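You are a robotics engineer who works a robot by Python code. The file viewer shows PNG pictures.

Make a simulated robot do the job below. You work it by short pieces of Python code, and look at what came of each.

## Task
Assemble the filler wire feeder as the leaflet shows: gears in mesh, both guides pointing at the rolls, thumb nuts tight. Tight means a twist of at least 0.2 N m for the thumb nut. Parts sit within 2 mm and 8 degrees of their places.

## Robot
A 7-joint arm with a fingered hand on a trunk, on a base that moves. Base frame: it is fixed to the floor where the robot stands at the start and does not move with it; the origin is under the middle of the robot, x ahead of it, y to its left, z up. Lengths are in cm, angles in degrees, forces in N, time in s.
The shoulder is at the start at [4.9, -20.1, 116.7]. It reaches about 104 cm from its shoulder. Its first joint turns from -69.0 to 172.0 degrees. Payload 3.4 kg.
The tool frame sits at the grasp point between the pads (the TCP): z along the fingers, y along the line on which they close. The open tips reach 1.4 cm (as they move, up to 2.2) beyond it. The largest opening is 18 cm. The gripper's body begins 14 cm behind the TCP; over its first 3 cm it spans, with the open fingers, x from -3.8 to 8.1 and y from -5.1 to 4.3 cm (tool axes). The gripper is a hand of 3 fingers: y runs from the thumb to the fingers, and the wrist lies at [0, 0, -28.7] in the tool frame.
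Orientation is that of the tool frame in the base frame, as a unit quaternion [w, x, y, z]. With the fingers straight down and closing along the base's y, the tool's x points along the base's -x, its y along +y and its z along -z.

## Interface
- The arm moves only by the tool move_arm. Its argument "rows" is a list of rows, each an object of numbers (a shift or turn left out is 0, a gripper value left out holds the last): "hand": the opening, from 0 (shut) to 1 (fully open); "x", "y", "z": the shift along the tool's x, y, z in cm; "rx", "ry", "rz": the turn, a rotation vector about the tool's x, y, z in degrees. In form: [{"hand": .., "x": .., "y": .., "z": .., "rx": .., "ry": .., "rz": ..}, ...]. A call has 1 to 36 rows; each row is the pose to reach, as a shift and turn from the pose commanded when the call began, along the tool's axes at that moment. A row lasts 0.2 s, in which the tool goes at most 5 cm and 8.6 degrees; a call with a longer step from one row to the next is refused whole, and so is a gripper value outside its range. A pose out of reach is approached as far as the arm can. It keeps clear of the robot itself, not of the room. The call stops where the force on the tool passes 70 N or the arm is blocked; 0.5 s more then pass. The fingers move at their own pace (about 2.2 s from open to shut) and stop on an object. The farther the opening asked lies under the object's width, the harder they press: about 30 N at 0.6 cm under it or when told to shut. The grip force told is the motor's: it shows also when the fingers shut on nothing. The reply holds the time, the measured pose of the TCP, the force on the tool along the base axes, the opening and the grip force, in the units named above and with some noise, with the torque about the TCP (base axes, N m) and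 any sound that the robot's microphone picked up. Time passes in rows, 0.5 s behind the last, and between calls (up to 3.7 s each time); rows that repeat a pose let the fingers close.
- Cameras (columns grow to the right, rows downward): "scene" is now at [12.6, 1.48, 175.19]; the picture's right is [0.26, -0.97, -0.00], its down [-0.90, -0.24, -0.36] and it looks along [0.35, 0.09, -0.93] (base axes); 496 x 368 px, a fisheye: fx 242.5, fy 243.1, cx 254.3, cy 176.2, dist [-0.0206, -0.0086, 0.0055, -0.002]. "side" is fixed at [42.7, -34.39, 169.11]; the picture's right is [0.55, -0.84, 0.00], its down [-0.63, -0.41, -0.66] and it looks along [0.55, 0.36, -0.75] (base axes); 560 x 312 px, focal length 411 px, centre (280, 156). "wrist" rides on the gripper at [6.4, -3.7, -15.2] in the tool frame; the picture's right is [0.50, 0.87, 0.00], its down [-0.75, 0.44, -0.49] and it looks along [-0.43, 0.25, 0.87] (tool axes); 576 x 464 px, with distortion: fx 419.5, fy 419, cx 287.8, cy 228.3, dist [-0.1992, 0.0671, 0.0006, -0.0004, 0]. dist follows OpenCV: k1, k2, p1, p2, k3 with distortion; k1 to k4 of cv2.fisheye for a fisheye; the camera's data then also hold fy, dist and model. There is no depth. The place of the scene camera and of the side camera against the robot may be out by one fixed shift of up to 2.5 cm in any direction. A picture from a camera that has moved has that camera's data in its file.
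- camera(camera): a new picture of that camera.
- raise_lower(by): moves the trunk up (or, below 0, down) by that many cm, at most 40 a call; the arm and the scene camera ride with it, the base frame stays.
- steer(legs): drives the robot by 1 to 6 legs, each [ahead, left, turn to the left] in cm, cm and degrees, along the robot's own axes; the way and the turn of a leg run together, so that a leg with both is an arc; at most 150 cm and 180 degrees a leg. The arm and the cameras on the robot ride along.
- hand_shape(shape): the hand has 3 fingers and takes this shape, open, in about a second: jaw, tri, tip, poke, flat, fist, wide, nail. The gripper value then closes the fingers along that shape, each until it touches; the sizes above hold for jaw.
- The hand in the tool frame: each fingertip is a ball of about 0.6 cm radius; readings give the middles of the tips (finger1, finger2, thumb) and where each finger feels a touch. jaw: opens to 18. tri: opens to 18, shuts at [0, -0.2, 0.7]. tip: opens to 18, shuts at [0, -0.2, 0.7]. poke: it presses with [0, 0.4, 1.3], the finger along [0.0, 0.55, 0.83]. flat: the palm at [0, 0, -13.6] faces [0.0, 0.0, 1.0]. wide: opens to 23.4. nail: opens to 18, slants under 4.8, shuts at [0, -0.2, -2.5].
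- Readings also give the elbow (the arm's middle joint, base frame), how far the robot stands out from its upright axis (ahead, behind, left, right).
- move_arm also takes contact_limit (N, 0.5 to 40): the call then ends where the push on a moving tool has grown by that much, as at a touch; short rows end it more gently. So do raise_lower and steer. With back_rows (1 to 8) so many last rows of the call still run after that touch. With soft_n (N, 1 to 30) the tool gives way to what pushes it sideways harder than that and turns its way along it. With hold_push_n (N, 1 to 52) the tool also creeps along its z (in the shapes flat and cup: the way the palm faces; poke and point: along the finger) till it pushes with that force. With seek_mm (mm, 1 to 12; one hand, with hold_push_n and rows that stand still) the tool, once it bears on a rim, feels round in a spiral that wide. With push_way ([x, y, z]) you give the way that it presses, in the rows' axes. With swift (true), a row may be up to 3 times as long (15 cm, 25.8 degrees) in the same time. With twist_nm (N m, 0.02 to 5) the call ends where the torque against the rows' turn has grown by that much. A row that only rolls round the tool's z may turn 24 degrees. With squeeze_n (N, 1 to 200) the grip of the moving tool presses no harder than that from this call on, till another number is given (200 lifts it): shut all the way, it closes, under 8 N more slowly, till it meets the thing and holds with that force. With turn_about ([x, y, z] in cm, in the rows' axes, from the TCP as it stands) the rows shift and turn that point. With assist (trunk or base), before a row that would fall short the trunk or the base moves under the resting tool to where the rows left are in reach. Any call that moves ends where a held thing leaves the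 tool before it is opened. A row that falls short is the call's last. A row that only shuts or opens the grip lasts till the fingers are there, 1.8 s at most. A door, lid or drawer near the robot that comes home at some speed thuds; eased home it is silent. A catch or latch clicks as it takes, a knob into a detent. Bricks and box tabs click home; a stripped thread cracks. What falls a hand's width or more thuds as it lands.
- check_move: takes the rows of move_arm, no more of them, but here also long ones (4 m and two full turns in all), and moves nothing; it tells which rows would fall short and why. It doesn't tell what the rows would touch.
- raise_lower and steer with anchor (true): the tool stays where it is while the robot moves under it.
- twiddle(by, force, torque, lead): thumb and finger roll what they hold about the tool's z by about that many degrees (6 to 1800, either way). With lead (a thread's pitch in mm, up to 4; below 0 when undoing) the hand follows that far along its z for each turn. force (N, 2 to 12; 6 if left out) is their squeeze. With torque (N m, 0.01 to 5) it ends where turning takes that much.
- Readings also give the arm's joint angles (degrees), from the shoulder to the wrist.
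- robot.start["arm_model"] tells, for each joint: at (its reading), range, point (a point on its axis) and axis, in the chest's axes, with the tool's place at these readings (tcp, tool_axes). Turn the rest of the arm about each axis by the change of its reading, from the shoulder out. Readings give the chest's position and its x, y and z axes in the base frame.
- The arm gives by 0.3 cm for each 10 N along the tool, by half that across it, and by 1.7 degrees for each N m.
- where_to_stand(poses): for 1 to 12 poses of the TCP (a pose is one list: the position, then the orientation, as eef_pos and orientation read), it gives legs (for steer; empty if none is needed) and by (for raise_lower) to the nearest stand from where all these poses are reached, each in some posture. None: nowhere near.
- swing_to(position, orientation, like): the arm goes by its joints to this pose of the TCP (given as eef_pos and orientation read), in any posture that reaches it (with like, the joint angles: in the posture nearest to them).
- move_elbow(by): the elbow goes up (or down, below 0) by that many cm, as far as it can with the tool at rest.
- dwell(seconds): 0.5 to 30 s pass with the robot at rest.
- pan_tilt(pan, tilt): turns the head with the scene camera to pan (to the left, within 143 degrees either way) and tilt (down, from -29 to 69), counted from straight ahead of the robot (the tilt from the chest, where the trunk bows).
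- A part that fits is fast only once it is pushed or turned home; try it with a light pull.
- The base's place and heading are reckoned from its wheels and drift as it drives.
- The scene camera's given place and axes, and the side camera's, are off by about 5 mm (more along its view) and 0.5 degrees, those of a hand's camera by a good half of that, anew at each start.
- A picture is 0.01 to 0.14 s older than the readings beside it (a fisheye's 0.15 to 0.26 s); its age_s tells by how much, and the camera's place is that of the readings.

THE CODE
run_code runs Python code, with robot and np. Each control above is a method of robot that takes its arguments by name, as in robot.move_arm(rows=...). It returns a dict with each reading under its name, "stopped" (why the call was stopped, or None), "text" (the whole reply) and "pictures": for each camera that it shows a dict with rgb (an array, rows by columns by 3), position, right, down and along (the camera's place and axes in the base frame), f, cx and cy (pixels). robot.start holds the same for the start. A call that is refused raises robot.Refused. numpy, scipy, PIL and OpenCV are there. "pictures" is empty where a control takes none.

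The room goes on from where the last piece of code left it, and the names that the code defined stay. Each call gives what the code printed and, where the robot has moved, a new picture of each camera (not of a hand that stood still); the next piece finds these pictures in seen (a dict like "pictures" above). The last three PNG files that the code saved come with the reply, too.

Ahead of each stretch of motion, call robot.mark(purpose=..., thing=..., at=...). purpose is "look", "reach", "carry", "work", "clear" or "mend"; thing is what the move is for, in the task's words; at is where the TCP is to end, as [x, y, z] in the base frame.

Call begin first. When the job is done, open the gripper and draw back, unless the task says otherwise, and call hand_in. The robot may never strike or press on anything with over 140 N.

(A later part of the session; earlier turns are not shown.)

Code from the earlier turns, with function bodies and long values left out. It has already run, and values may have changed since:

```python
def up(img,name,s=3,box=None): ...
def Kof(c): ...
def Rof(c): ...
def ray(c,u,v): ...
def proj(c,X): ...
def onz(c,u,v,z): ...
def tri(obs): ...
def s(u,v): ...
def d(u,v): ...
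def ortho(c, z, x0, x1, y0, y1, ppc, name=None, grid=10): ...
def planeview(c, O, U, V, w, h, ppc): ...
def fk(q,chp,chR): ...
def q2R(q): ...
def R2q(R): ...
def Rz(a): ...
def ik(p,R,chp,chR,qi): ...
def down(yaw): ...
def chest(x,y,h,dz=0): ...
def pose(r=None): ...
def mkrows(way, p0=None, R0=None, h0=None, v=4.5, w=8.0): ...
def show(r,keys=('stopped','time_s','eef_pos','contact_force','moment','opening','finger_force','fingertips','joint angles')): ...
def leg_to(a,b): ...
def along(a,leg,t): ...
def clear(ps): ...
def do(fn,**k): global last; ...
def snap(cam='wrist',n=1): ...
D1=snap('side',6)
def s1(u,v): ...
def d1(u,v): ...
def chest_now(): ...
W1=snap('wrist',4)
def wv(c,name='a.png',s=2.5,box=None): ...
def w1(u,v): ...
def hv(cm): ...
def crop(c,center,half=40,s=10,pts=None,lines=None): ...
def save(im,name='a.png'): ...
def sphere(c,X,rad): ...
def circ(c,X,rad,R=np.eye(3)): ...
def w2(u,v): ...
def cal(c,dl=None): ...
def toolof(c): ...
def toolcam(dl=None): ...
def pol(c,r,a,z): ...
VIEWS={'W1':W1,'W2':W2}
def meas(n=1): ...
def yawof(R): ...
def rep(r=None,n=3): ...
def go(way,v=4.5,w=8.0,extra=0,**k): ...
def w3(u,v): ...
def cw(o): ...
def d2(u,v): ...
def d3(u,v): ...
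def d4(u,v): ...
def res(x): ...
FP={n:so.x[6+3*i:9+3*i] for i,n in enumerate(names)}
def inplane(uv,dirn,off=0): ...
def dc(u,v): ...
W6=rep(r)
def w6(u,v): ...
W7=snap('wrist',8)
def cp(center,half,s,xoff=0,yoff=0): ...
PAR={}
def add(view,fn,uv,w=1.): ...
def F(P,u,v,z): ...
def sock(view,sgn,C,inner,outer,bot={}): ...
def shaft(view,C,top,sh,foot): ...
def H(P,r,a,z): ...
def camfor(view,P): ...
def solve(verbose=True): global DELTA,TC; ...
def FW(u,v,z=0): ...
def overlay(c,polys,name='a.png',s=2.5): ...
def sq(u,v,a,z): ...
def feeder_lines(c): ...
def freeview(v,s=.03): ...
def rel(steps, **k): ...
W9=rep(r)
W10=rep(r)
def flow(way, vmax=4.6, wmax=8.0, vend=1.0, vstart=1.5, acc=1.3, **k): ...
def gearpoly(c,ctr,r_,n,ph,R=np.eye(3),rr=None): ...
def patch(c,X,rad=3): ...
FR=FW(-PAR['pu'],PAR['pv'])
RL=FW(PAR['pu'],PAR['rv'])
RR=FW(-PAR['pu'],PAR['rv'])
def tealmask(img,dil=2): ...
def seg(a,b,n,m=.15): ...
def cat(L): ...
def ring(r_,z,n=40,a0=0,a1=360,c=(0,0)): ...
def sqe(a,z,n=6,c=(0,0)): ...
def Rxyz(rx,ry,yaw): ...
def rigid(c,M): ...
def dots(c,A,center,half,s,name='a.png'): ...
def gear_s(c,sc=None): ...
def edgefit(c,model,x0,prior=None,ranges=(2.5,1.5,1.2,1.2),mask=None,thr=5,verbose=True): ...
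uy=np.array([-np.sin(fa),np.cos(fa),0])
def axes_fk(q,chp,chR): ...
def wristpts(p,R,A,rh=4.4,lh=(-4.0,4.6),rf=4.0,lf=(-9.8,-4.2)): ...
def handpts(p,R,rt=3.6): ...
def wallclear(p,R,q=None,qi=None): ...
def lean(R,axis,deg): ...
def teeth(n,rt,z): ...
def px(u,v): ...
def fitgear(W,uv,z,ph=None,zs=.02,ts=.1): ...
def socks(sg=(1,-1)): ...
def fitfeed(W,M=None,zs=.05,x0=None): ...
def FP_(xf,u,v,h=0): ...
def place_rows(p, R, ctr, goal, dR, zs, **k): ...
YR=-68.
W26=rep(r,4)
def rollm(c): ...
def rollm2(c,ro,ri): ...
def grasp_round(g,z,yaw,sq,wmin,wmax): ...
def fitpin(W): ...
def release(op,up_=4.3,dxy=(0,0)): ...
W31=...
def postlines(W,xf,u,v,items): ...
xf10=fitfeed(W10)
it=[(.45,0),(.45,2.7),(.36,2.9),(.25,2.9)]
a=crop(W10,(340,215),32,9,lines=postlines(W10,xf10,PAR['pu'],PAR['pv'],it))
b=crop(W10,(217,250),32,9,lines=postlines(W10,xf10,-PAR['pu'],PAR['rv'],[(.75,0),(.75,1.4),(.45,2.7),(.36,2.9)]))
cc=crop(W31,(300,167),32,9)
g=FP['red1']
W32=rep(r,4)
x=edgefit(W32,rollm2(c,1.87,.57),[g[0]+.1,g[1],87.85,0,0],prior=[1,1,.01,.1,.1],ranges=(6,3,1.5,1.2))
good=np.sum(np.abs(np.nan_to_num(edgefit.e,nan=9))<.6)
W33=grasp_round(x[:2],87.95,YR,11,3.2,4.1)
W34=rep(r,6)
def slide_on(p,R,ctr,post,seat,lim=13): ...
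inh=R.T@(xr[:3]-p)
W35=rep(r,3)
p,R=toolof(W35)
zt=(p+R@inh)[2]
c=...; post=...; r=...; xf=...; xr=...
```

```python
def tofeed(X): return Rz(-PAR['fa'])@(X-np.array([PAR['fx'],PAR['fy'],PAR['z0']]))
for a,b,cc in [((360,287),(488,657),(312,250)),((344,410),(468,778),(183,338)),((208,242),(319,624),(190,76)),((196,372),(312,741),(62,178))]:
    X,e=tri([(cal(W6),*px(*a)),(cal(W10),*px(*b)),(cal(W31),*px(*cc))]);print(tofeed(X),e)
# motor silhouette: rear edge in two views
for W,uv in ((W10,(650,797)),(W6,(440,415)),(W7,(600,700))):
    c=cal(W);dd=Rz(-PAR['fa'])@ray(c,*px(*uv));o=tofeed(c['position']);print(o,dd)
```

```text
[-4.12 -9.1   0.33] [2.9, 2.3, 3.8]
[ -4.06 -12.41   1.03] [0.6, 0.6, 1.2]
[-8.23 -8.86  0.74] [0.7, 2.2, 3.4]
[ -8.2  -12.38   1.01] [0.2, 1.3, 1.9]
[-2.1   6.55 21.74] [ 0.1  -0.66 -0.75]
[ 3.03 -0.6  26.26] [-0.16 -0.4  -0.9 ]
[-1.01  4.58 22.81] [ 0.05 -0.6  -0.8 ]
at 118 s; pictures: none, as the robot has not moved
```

```python
tx=np.array([np.cos(np.radians(-6.3)),np.sin(np.radians(-6.3)),0]);ty=np.array([-tx[1],tx[0],0])
g=FP['grey1']
for W,uv in((W26,(200,22)),(W26,(100,95)),(W26,(480,22)),(W26,(497,62)),(W1,(73,165)),(W1,(110,104))):
    X=onz(cal(W),*uv,87.75);print(X,round((X-g)@tx,2),round((X-g)@ty,2))
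```

```text
[82.71 -9.16 87.75] -3.71 -5.49
[ 82.06 -14.68  87.75] -3.76 -11.06
[89.62  0.2  87.75] 2.13 4.56
[91.53  0.04 87.75] 4.04 4.62
[83.44 -3.68 87.75] -3.59 0.03
[88.33  0.91 87.75] 0.76 5.13
at 118 s; pictures: none, as the robot has not moved
```

```python
g=FP['grey1'];YA=-148.;YB=-128.
robot.mark(purpose='reach',thing='grey roll',at=[g[0],g[1],88.0])
r=flow([((62,-2.8,97.4),-88),((80,-3.8,95),-138),((g[0],g[1],90.9),YA)])
W37=rep(r,4); VIEWS['W37']=W37; c=cal(W37)
x=edgefit(W37,rollm(c),[g[0]+.1,g[1],87.85,0,0,1.87,.55],prior=[1,1,.01,.1,.1,.2,.1],ranges=(6,3,1.5,1.2))
dots(W37,rollm(c)(x)[0],(300,170),80,7);
```

```text
stop None | t 121.4 | tcp [87.26 -4.26 90.9 ] yaw -147.86 tilt [-0.15  0.17] | F [0.3, -0.5, -0.7] M [0.01, 0.01, 0.02] | open 4.78 grip 0.0 [[2.6, 1.47, 0.65], [-2.58, 1.51, 0.72], [-0.01, -3.04, 0.74]]
    ["joints allow a turn about the tool's z of: [120.0, -220.0]"]
fit [86.974, -4.072, 87.85, -0.007, 0.009, 1.857, 0.517] n 90 / 90 med 0.16
at 121 s; pictures: scene, wrist, side, a.png
```

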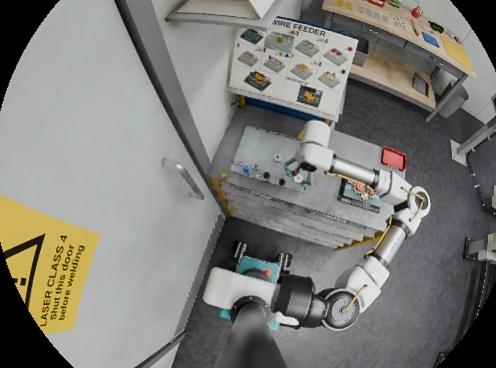

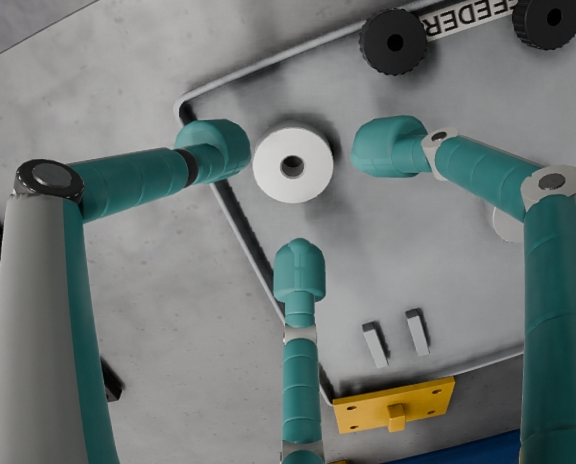

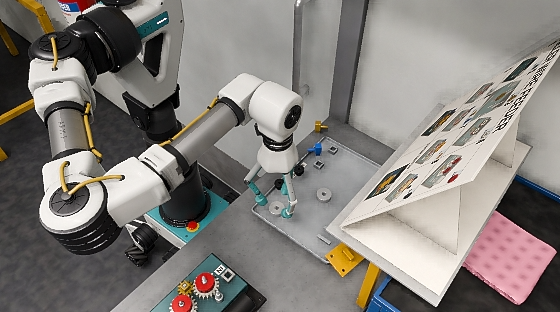

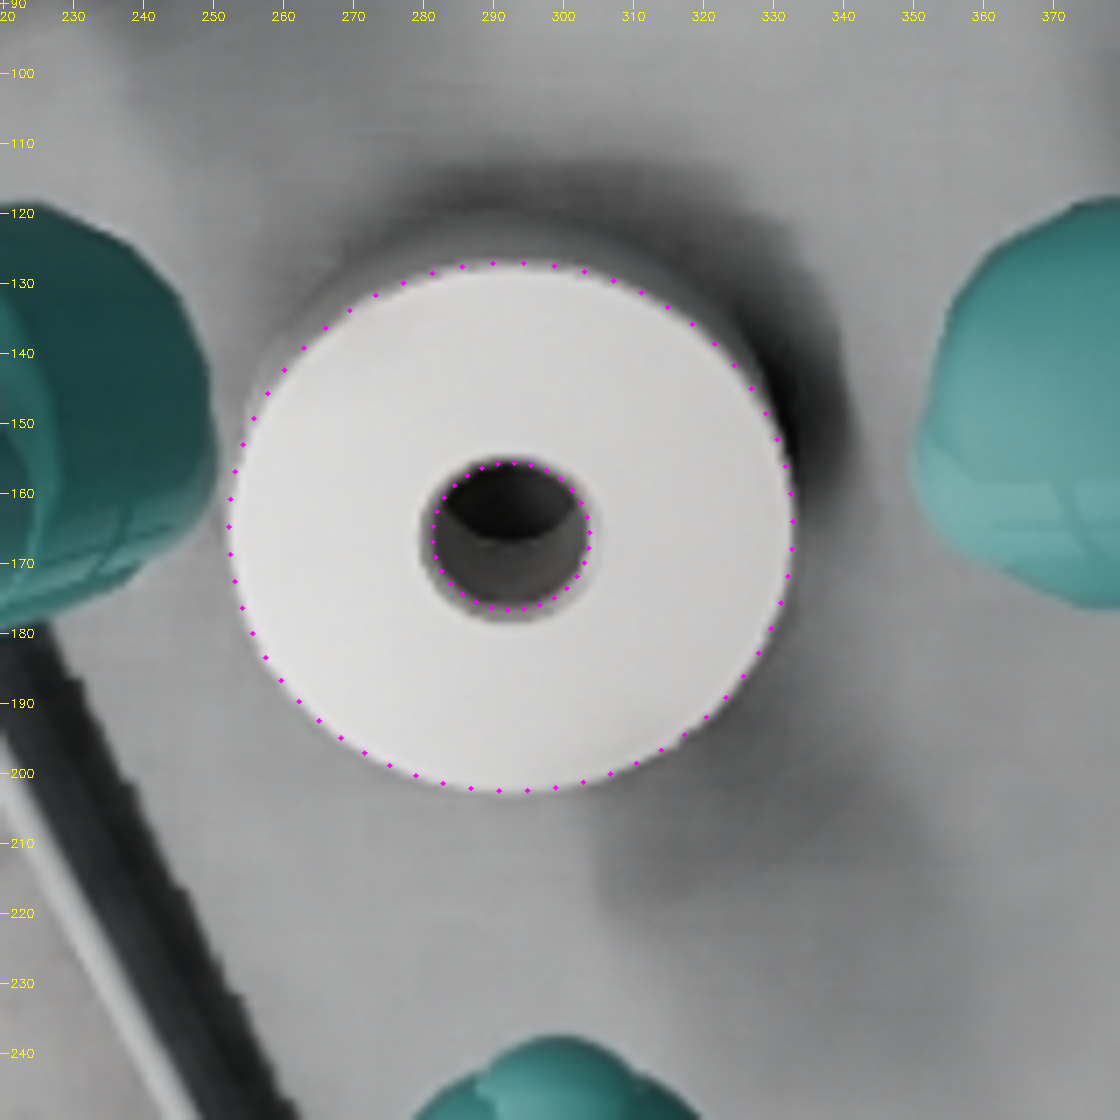

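```python
W38=grasp_round(x[:2],87.95,YA,11,3.2,4.1);p,R=toolof(W38)
xr=edgefit(W38,rollm2(cal(W38),1.857,.52),[p[0],p[1],87.85,0,0],prior=[1,1,.05,.5,.5],ranges=(6,3,1.5,1.2));inh=R.T@(xr[:3]-p);print(inh)
robot.mark(purpose='carry',thing='grey roll',at=[RL[0],RL[1],93])
r=flow([(p+[0,0,1.8],YA),((84,-4.6,93.5),-145),((68,-6.8,97.2),-131),((RL[0]+.1,RL[1],96.3),YB)],vstart=.8,vend=.7)
W39=rep(r,6);VIEWS['W39']=W39;p,R=toolof(W39);c=cal(W39)
xf=fitfeed(W39,zs=.05);xq=fitpin(W39);post=FP_(xf,PAR['pu'],PAR['rv'])
xr=edgefit(W39,rollm2(c,1.857,.52),[*(p+R@inh),0,0],prior=[1,1,.05,1,1],ranges=(6,3,1.5,1.2));print(R.T@(xr[:3]-p),post)
dots(W39,np.vstack([rollm2(c,1.857,.52)(xr)[0],rigid(c,socks())(xf)[0]]),(270,150),160,4);
```

```text
stop None | t 123.2 | tcp [86.93 -3.92 88.06] yaw -147.86 tilt [-0.14  0.15] | F [-0.4, -0.1, -0.1] M [0.01, -0.01, -0.01] | open 4.78 grip 0.2 [[2.6, 1.47, 0.65], [-2.58, 1.51, 0.72], [-0.01, -3.04, 0.74]]
    ["joints allow a turn about the tool's z of: [120.0, -220.0]"]
stop None | t 124.6 | tcp [86.83 -3.84 87.97] yaw -147.88 tilt [-0.13  0.01] | F [0.3, 0.7, 1.2] M [-0.01, -0.02, 0.0] | open 3.27 grip 11.4 [[1.97, 1.18, 0.7], [-1.94, 1.06, 0.65], [-0.03, -2.04, 0.53]]
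    ['mean force: [-0.2, 0.18, 0.03]', 'touch: [[1.74, 1.0, 0.63], [-1.65, 0.97, 0.71], [-0.03, -1.73, 0.61]]', "joints allow a turn about the tool's z of: [120.0, -220.0]"]
fit [86.917, -3.962, 87.834, -0.196, -0.018] n 83 / 90 med 0.19
[0.01 0.15 0.13]
stop None | t 127.7 | tcp [61.15 -7.29 96.09] yaw -128.28 tilt [ 0.32 -0.01] | F [-0.1, -0.7, -1.6] M [-0.02, -0.01, -0.02] | open 3.21 grip 11.2 [[1.97, 1.18, 0.7], [-1.94, 1.06, 0.65], [-0.03, -1.98, 0.73]]
    ['touch: [[1.73, 1.02, 0.67], [-1.65, 0.91, 0.67], [0.06, -1.71, 0.71]]', "joints allow a turn about the tool's z of: [170.0, -160.0]"]
fit [58.982, -0.386, 90.029, -7.763, -0.003, -0.001] n 99 / 112 med 0.09
pinion 95 [58.971, -0.396, 90.007, -9.693, -0.002, 0.002]
fit [61.281, -7.393, 95.956, 0.246, -0.539] n 86 / 90 med 0.31
[-0.    0.16  0.13] [61.06 -7.25 90.03]
at 128 s; pictures: scene, wrist, side, a.png
```

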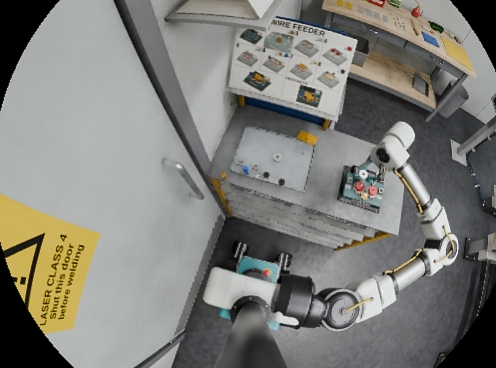

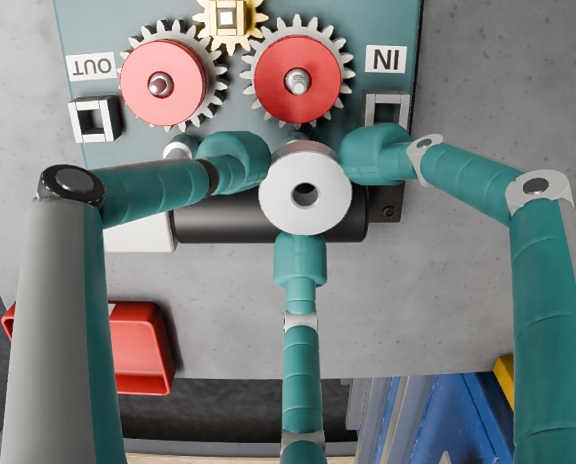

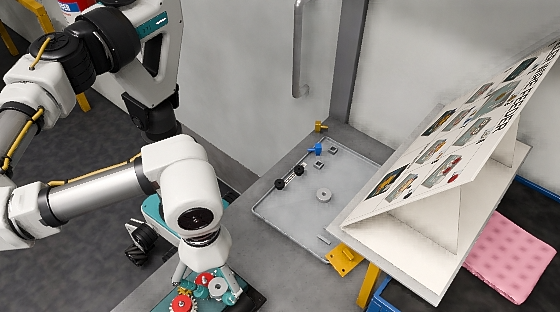

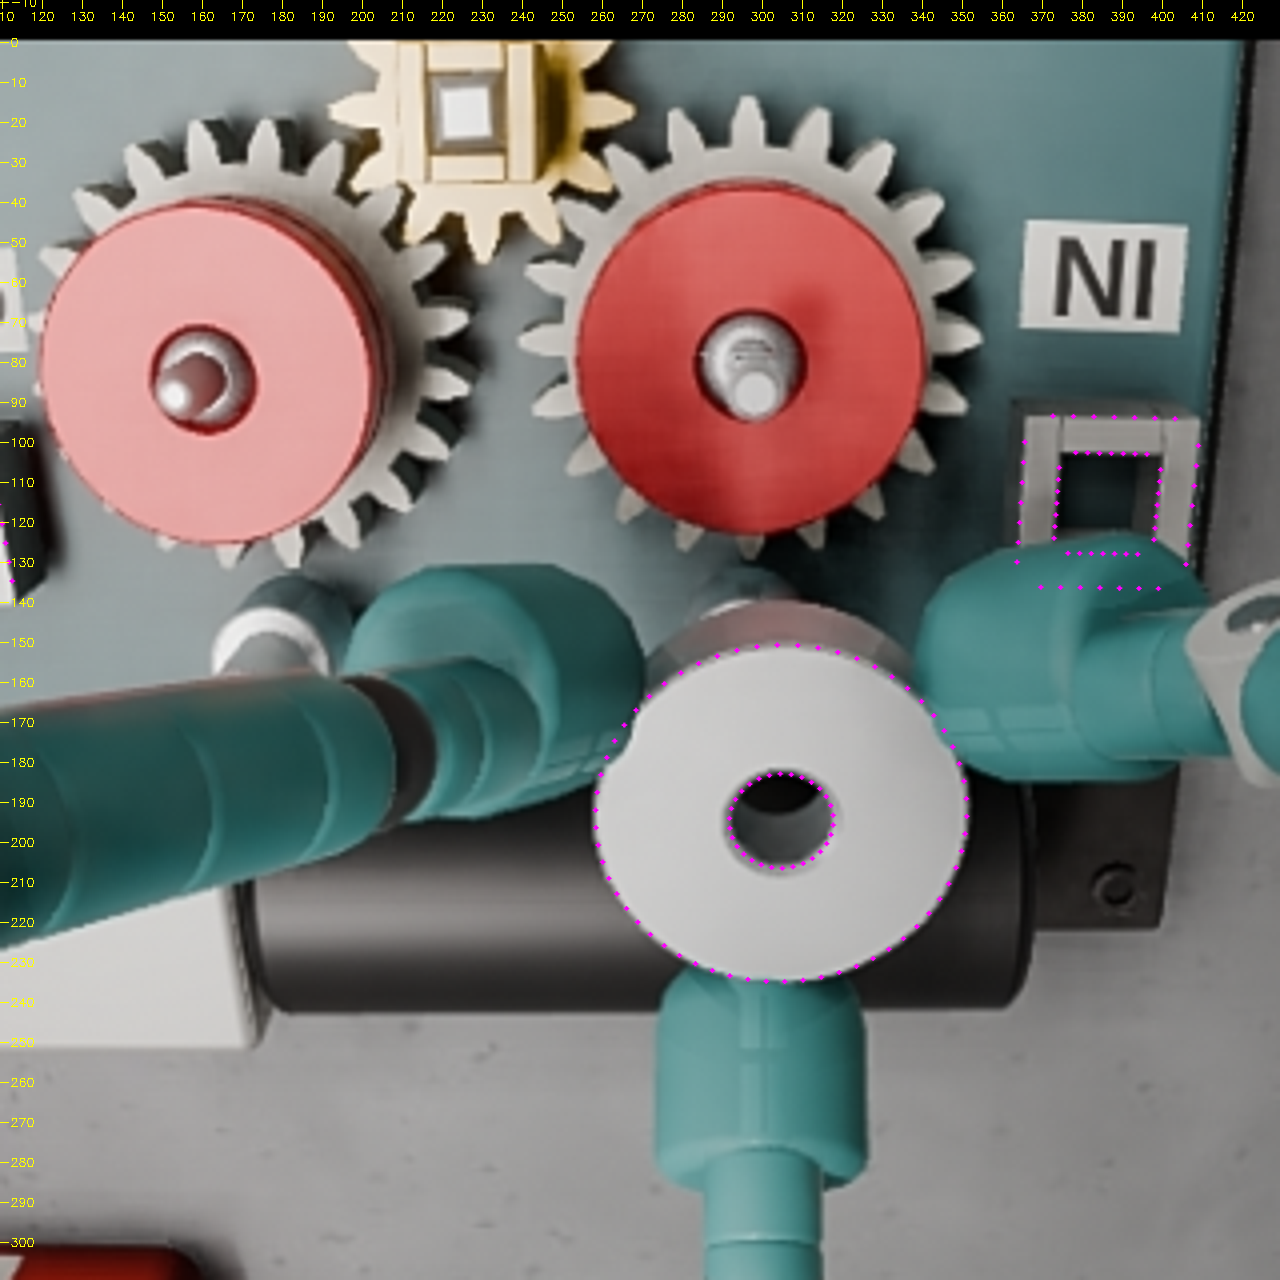

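```python
inh=R.T@(xr[:3]-p)
r=slide_on(p,R,xr[:3],post-uy*.04,92.8)
W40=rep(r,3);p,R=toolof(W40);zt=(p+R@inh)[2];print('roll top',zt)
if zt<93.0:
    robot.mark(purpose='clear',thing='grey roll',at=[RL[0],RL[1],97])
    r=release(4.6,4.0);W41=rep(r,4);VIEWS['W41']=W41;c=cal(W41)
    xf=fitfeed(W41);post=FP_(xf,PAR['pu'],PAR['rv'])
    xr=edgefit(W41,rollm2(c,1.857,.52),[post[0],post[1],92.85,0,0],prior=[.02,.02,1,.2,.2],ranges=(4,3,1.5,1.2));print(xr[:3]-post)
    wv(W41)
else: wv(W40)
```

```text
stop None | t 130.9 | tcp [60.99 -7.14 93.04] yaw -128.37 tilt [ 0.23 -0.03] | F [-0.6, 2.8, 3.4] M [0.03, 0.0, 0.04] | open 3.24 grip 11.5 [[2.1, 1.19, 0.78], [-1.97, 1.24, 0.71], [0.0, -2.08, 0.68]]
    ['touch: [[1.74, 0.91, 0.73], [-1.59, 0.96, 0.68], [0.03, -1.69, 0.77]]', "joints allow a turn about the tool's z of: [170.0, -160.0]"]
roll top 92.90948952562135
stop None | t 133.8 | tcp [61.07 -7.1  96.86] yaw -128.37 tilt [ 0.15 -0.1 ] | F [-0.2, 0.0, -0.7] M [0.02, 0.06, -0.01] | open 4.51 grip 0.0 [[2.57, 1.49, 0.76], [-2.48, 1.43, 0.72], [-0.01, -2.92, 0.76]]
    ["joints allow a turn about the tool's z of: [170.0, -160.0]"]
fit [59.1, -0.392, 90.163, -7.826, -0.012, 0.009] n 89 / 112 med 0.09
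fit [61.179, -7.227, 93.08, -0.094, 0.005] n 77 / 90 med 0.18
[0.01 0.03 2.92]
at 134 s; pictures: scene, wrist, side, a.png
```

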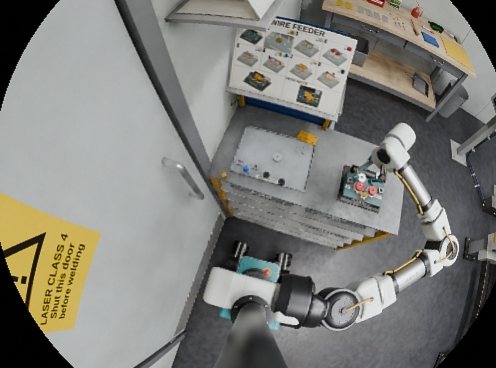

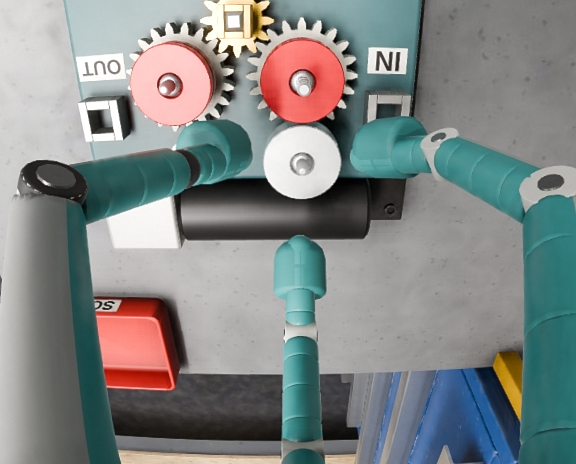

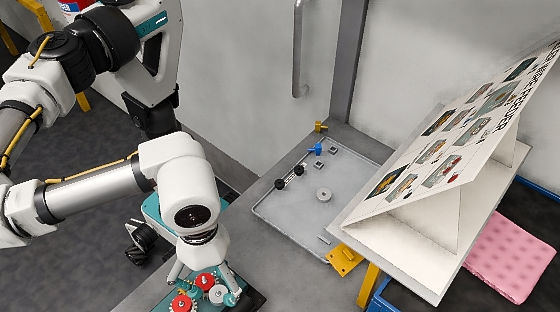

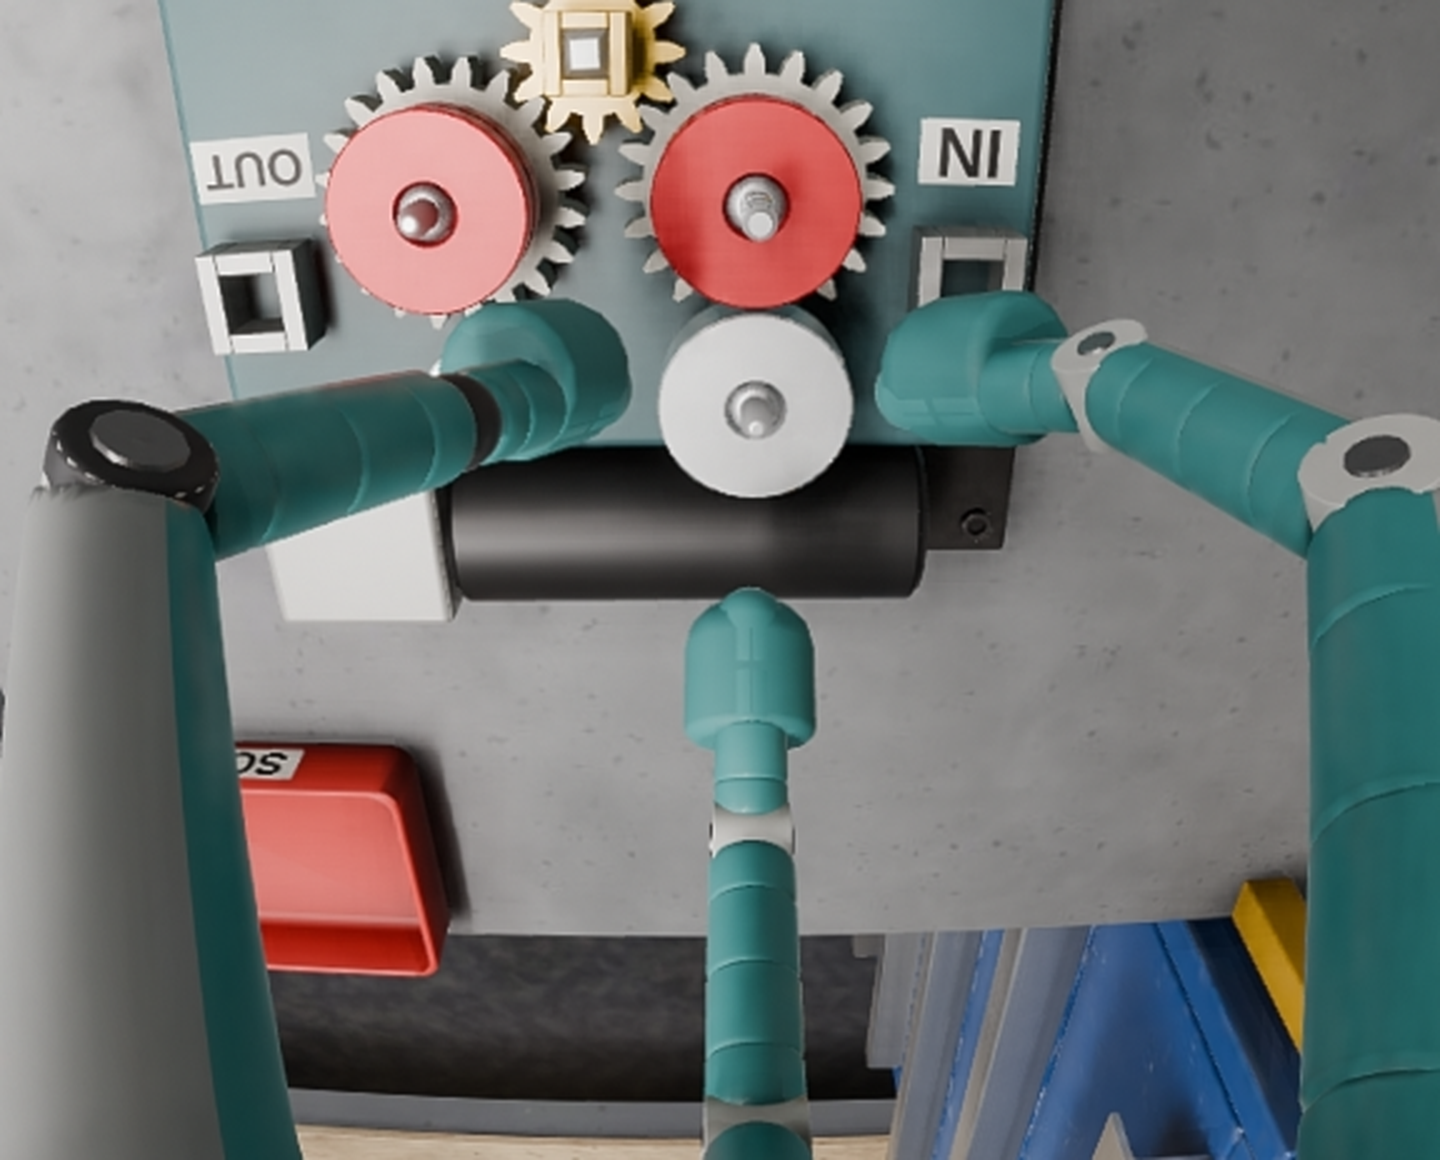

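```python
g=FP['grey2'];robot.mark(purpose='reach',thing='grey roll',at=[g[0],g[1],88.0])
r=flow([((68,-8,97.2),YB,hv(4.9)),((90,-11,94.5),YB),((g[0],g[1],90.9),YB)])
W42=rep(r,4); VIEWS['W42']=W42; c=cal(W42)
x=edgefit(W42,rollm2(c,1.857,.52),[g[0]+.05,g[1],87.85,0,0],prior=[1,1,.01,.1,.1],ranges=(6,3,1.5,1.2))
good=np.sum(np.abs(np.nan_to_num(edgefit.e,nan=9))<.6);print(good)
assert good>55
W43=grasp_round(x[:2],87.95,YB,11,3.1,4.1);p,R=toolof(W43)
xr=edgefit(W43,rollm2(cal(W43),1.857,.52),[p[0],p[1],87.85,0,0],prior=[1,1,.05,.5,.5],ranges=(6,3,1.5,1.2));inh=R.T@(xr[:3]-p);print(inh)
robot.mark(purpose='carry',thing='grey roll',at=[RR[0],RR[1],93])
r=flow([(p+[-.1,0,1.5],YB),((93,-11.3,93),YB),((66,-8,97.6),YB),((58.5,-6.9,97.5),YB),((RR[0]+.1,RR[1],96.8),YB)],vstart=.8,vend=.7)
W44=rep(r,6);VIEWS['W44']=W44;p,R=toolof(W44);c=cal(W44)
xf=fitfeed(W44,zs=.05);xq=fitpin(W44);post=FP_(xf,-PAR['pu'],PAR['rv'])
xr=edgefit(W44,rollm2(c,1.857,.52),[*(p+R@inh),0,0],prior=[1,1,.05,1,1],ranges=(6,3,1.5,1.2));print(R.T@(xr[:3]-p),post)
dots(W44,np.vstack([rollm2(c,1.857,.52)(xr)[0],rigid(c,socks())(xf)[0]]),(350,150),180,4);
```

```text
stop None | t 136.9 | tcp [ 96.53 -11.55  90.91] yaw -127.85 tilt [0.27 0.12] | F [0.5, -0.4, -0.4] M [0.04, 0.0, 0.0] | open 4.73 grip 0.0 [[2.71, 1.5, 0.68], [-2.65, 1.62, 0.76], [0.01, -3.0, 0.8]]
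    ["joints allow a turn about the tool's z of: [150.0, -190.0]"]
fit [96.636, -11.637, 87.855, -0.027, -0.004] n 90 / 90 med 0.19
86
stop None | t 138.7 | tcp [ 96.67 -11.7   88.07] yaw -127.87 tilt [-0.16 -0.06] | F [0.0, 0.5, -0.5] M [-0.02, 0.0, -0.01] | open 4.73 grip 0.0 [[2.71, 1.5, 0.68], [-2.65, 1.62, 0.76], [0.01, -3.0, 0.8]]
    ["joints allow a turn about the tool's z of: [150.0, -190.0]"]
stop None | t 140.0 | tcp [ 96.62 -11.74  88.04] yaw -127.88 tilt [-0.17 -0.06] | F [-0.5, 0.2, 0.3] M [0.01, -0.01, 0.0] | open 3.17 grip 11.2 [[1.98, 1.19, 0.69], [-1.92, 1.22, 0.6], [-0.02, -2.06, 0.67]]
    ['mean force: [-0.04, 0.28, -0.05]', 'touch: [[1.72, 0.94, 0.71], [-1.64, 1.16, 0.63], [-0.1, -1.78, 0.77]]', "joints allow a turn about the tool's z of: [150.0, -190.0]"]
fit [96.706, -11.891, 87.941, -0.599, 0.081] n 86 / 90 med 0.21
[-0.07  0.16  0.1 ]
stop None | t 144.0 | tcp [55.36 -6.24 96.59] yaw -127.90 tilt [-0.16 -0.03] | F [-0.4, 0.5, -1.6] M [0.01, 0.01, 0.02] | open 3.23 grip 10.6 [[1.98, 1.19, 0.69], [-2.02, 0.99, 0.75], [-0.02, -2.06, 0.67]]
    ['touch: [[1.66, 1.02, 0.7], [-1.69, 0.94, 0.66], [-0.08, -1.79, 0.7]]', "joints allow a turn about the tool's z of: [180.0, -160.0]"]
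fit [59.071, -0.277, 90.161, -7.858, -0.015, -0.012] n 109 / 112 med 0.16
pinion 103 [59.078, -0.3, 90.012, -9.617, -0.003, -0.01]
fit [55.439, -6.414, 96.478, -1.383, -0.525] n 89 / 90 med 0.20
[-0.09  0.17  0.11] [55.23 -6.33 90.16]
at 144 s; pictures: scene, wrist, side, a.png
```

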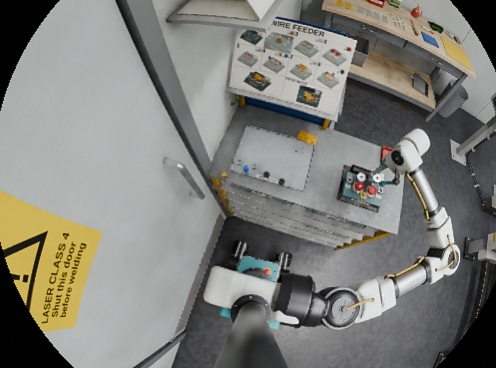

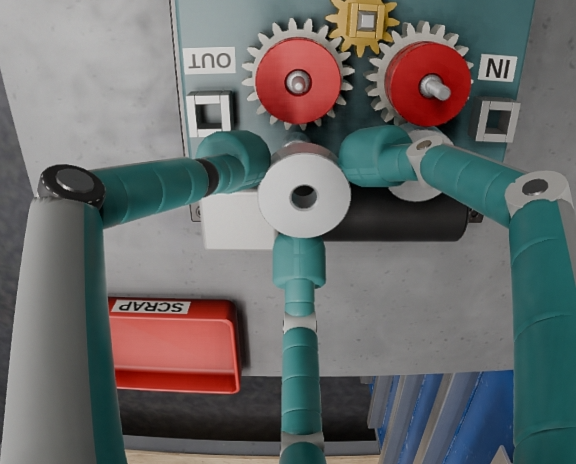

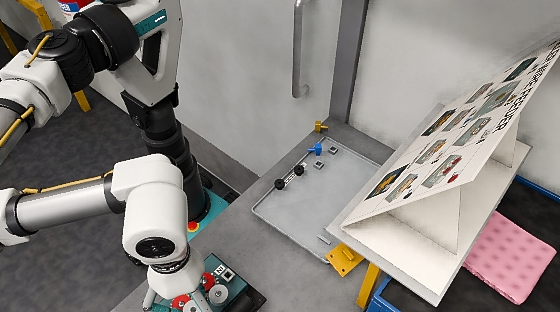

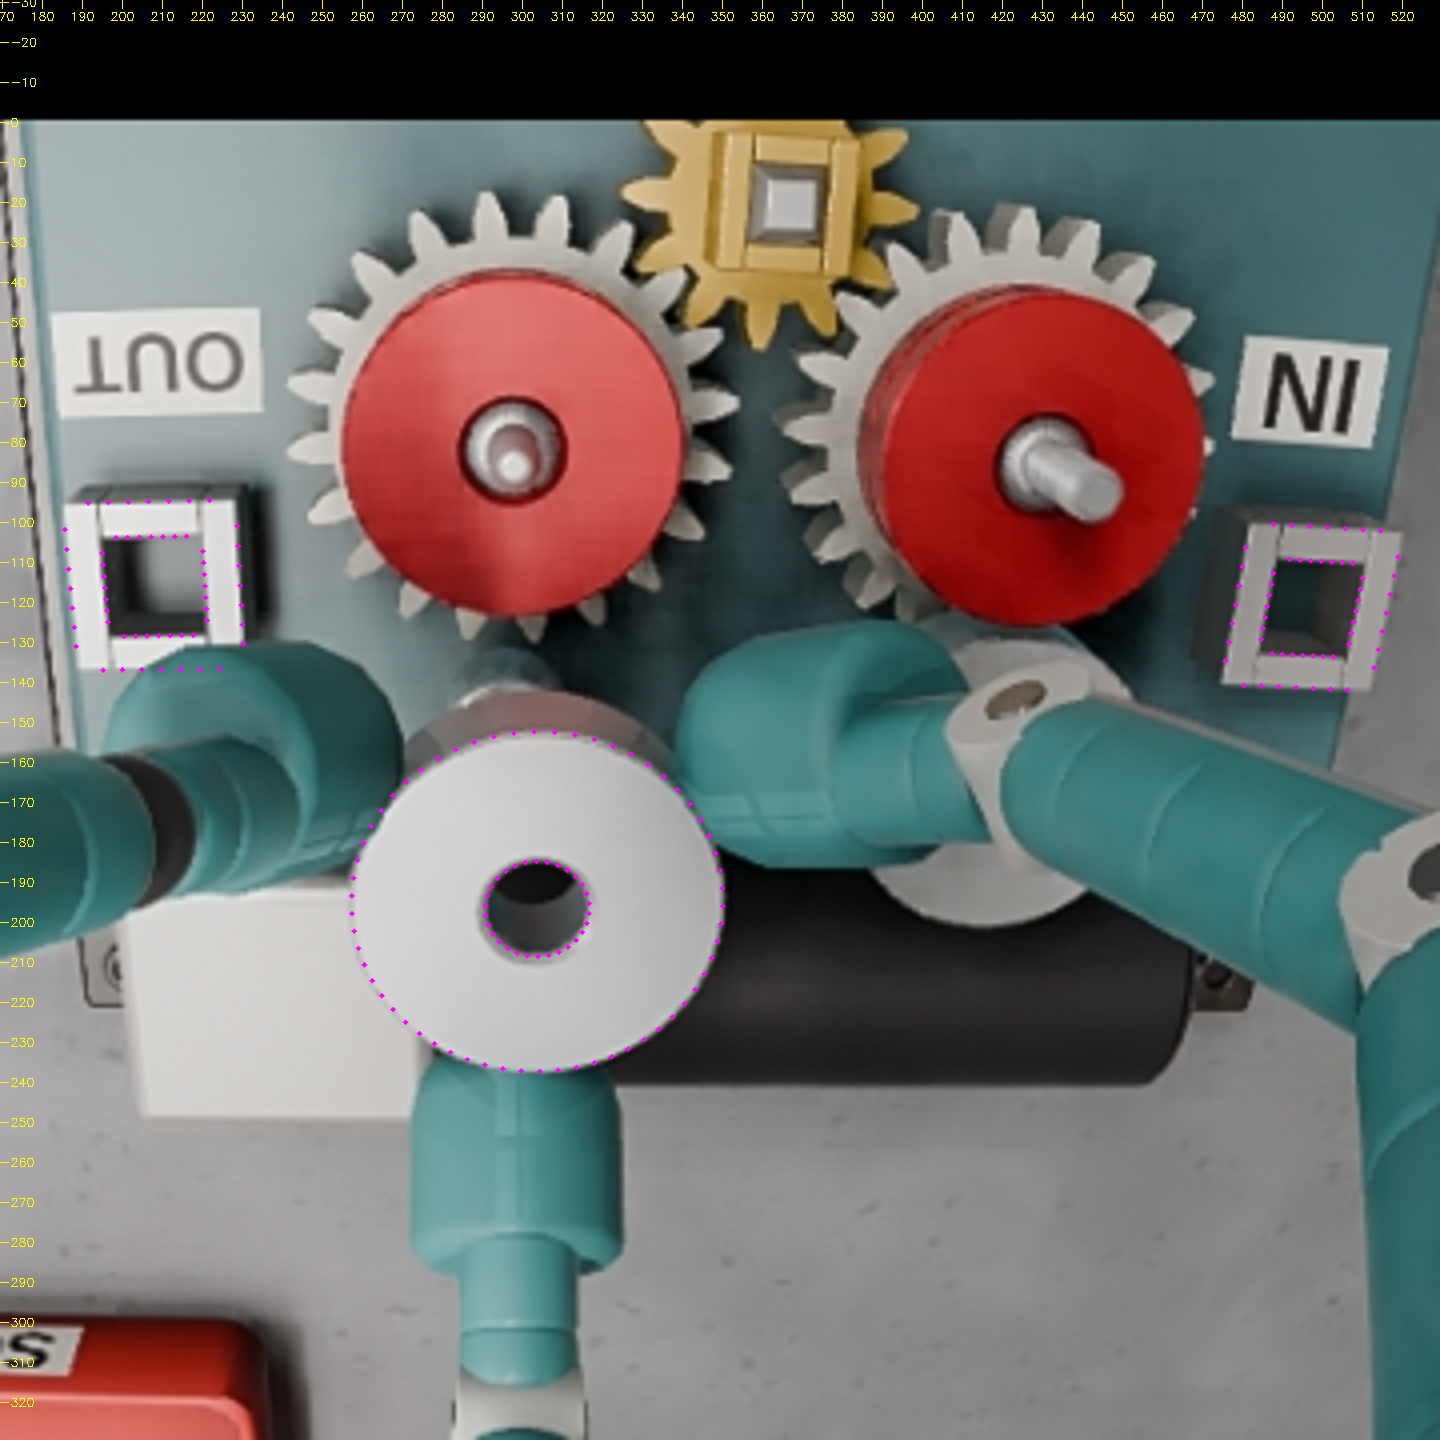

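```python
inh=R.T@(xr[:3]-p)
r=slide_on(p,R,xr[:3],post-uy*.03,92.9)
W45=rep(r,3);p,R=toolof(W45);zt=(p+R@inh)[2];print('roll top',zt)
if zt<93.15:
    robot.mark(purpose='clear',thing='grey roll',at=[RR[0],RR[1],97.2])
    r=release(4.6,4.3);W46=rep(r,4);VIEWS['W46']=W46;c=cal(W46)
    xf=fitfeed(W46,zs=.3);post=FP_(xf,-PAR['pu'],PAR['rv'])
    xr=edgefit(W46,rollm2(c,1.857,.52),[post[0],post[1],post[2]+2.85,0,0],prior=[.02,.02,1,.2,.2],ranges=(4,3,1.5,1.2));print(xr[:3]-post)
    wv(W46)
else: wv(W45)
save(np.hstack([crop(W1,(366,128),32,12),crop(W1,(470,76),32,12)]),'b.png')
save(np.hstack([crop(D1,(315,150),16,24),crop(D1,(321,126),16,24)]),'c.png')
```

```text
stop None | t 147.3 | tcp [55.18 -6.19 92.91] yaw -127.78 tilt [-0.19 -0.03] | F [0.4, -0.8, 2.3] M [0.0, -0.01, 0.03] | open 3.35 grip 11.4 [[1.85, 1.25, 0.57], [-2.02, 0.99, 0.75], [-0.02, -2.06, 0.67]]
    ['touch: [[1.75, 0.9, 0.76], [-1.68, 0.95, 0.7], [-0.07, -1.83, 0.76]]', "joints allow a turn about the tool's z of: [180.0, -160.0]"]
roll top 92.79939259605773
stop None | t 149.6 | tcp [55.13 -6.34 96.88] yaw -127.89 tilt [-0.12 -0.18] | F [-0.3, 0.5, -0.2] M [-0.01, 0.01, 0.03] | open 4.7 grip 0.0 [[2.52, 1.6, 0.67], [-2.69, 1.56, 0.65], [-0.03, -2.97, 0.73]]
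    ["joints allow a turn about the tool's z of: [180.0, -160.0]"]
fit [58.957, -0.42, 90.042, -7.881, -0.001, -0.002] n 96 / 112 med 0.08
fit [55.138, -6.418, 92.886, -0.104, 0.021] n 79 / 90 med 0.16
[0.03 0.05 2.84]
at 150 s; pictures: scene, wrist, side, a.png, b.png, c.png
```

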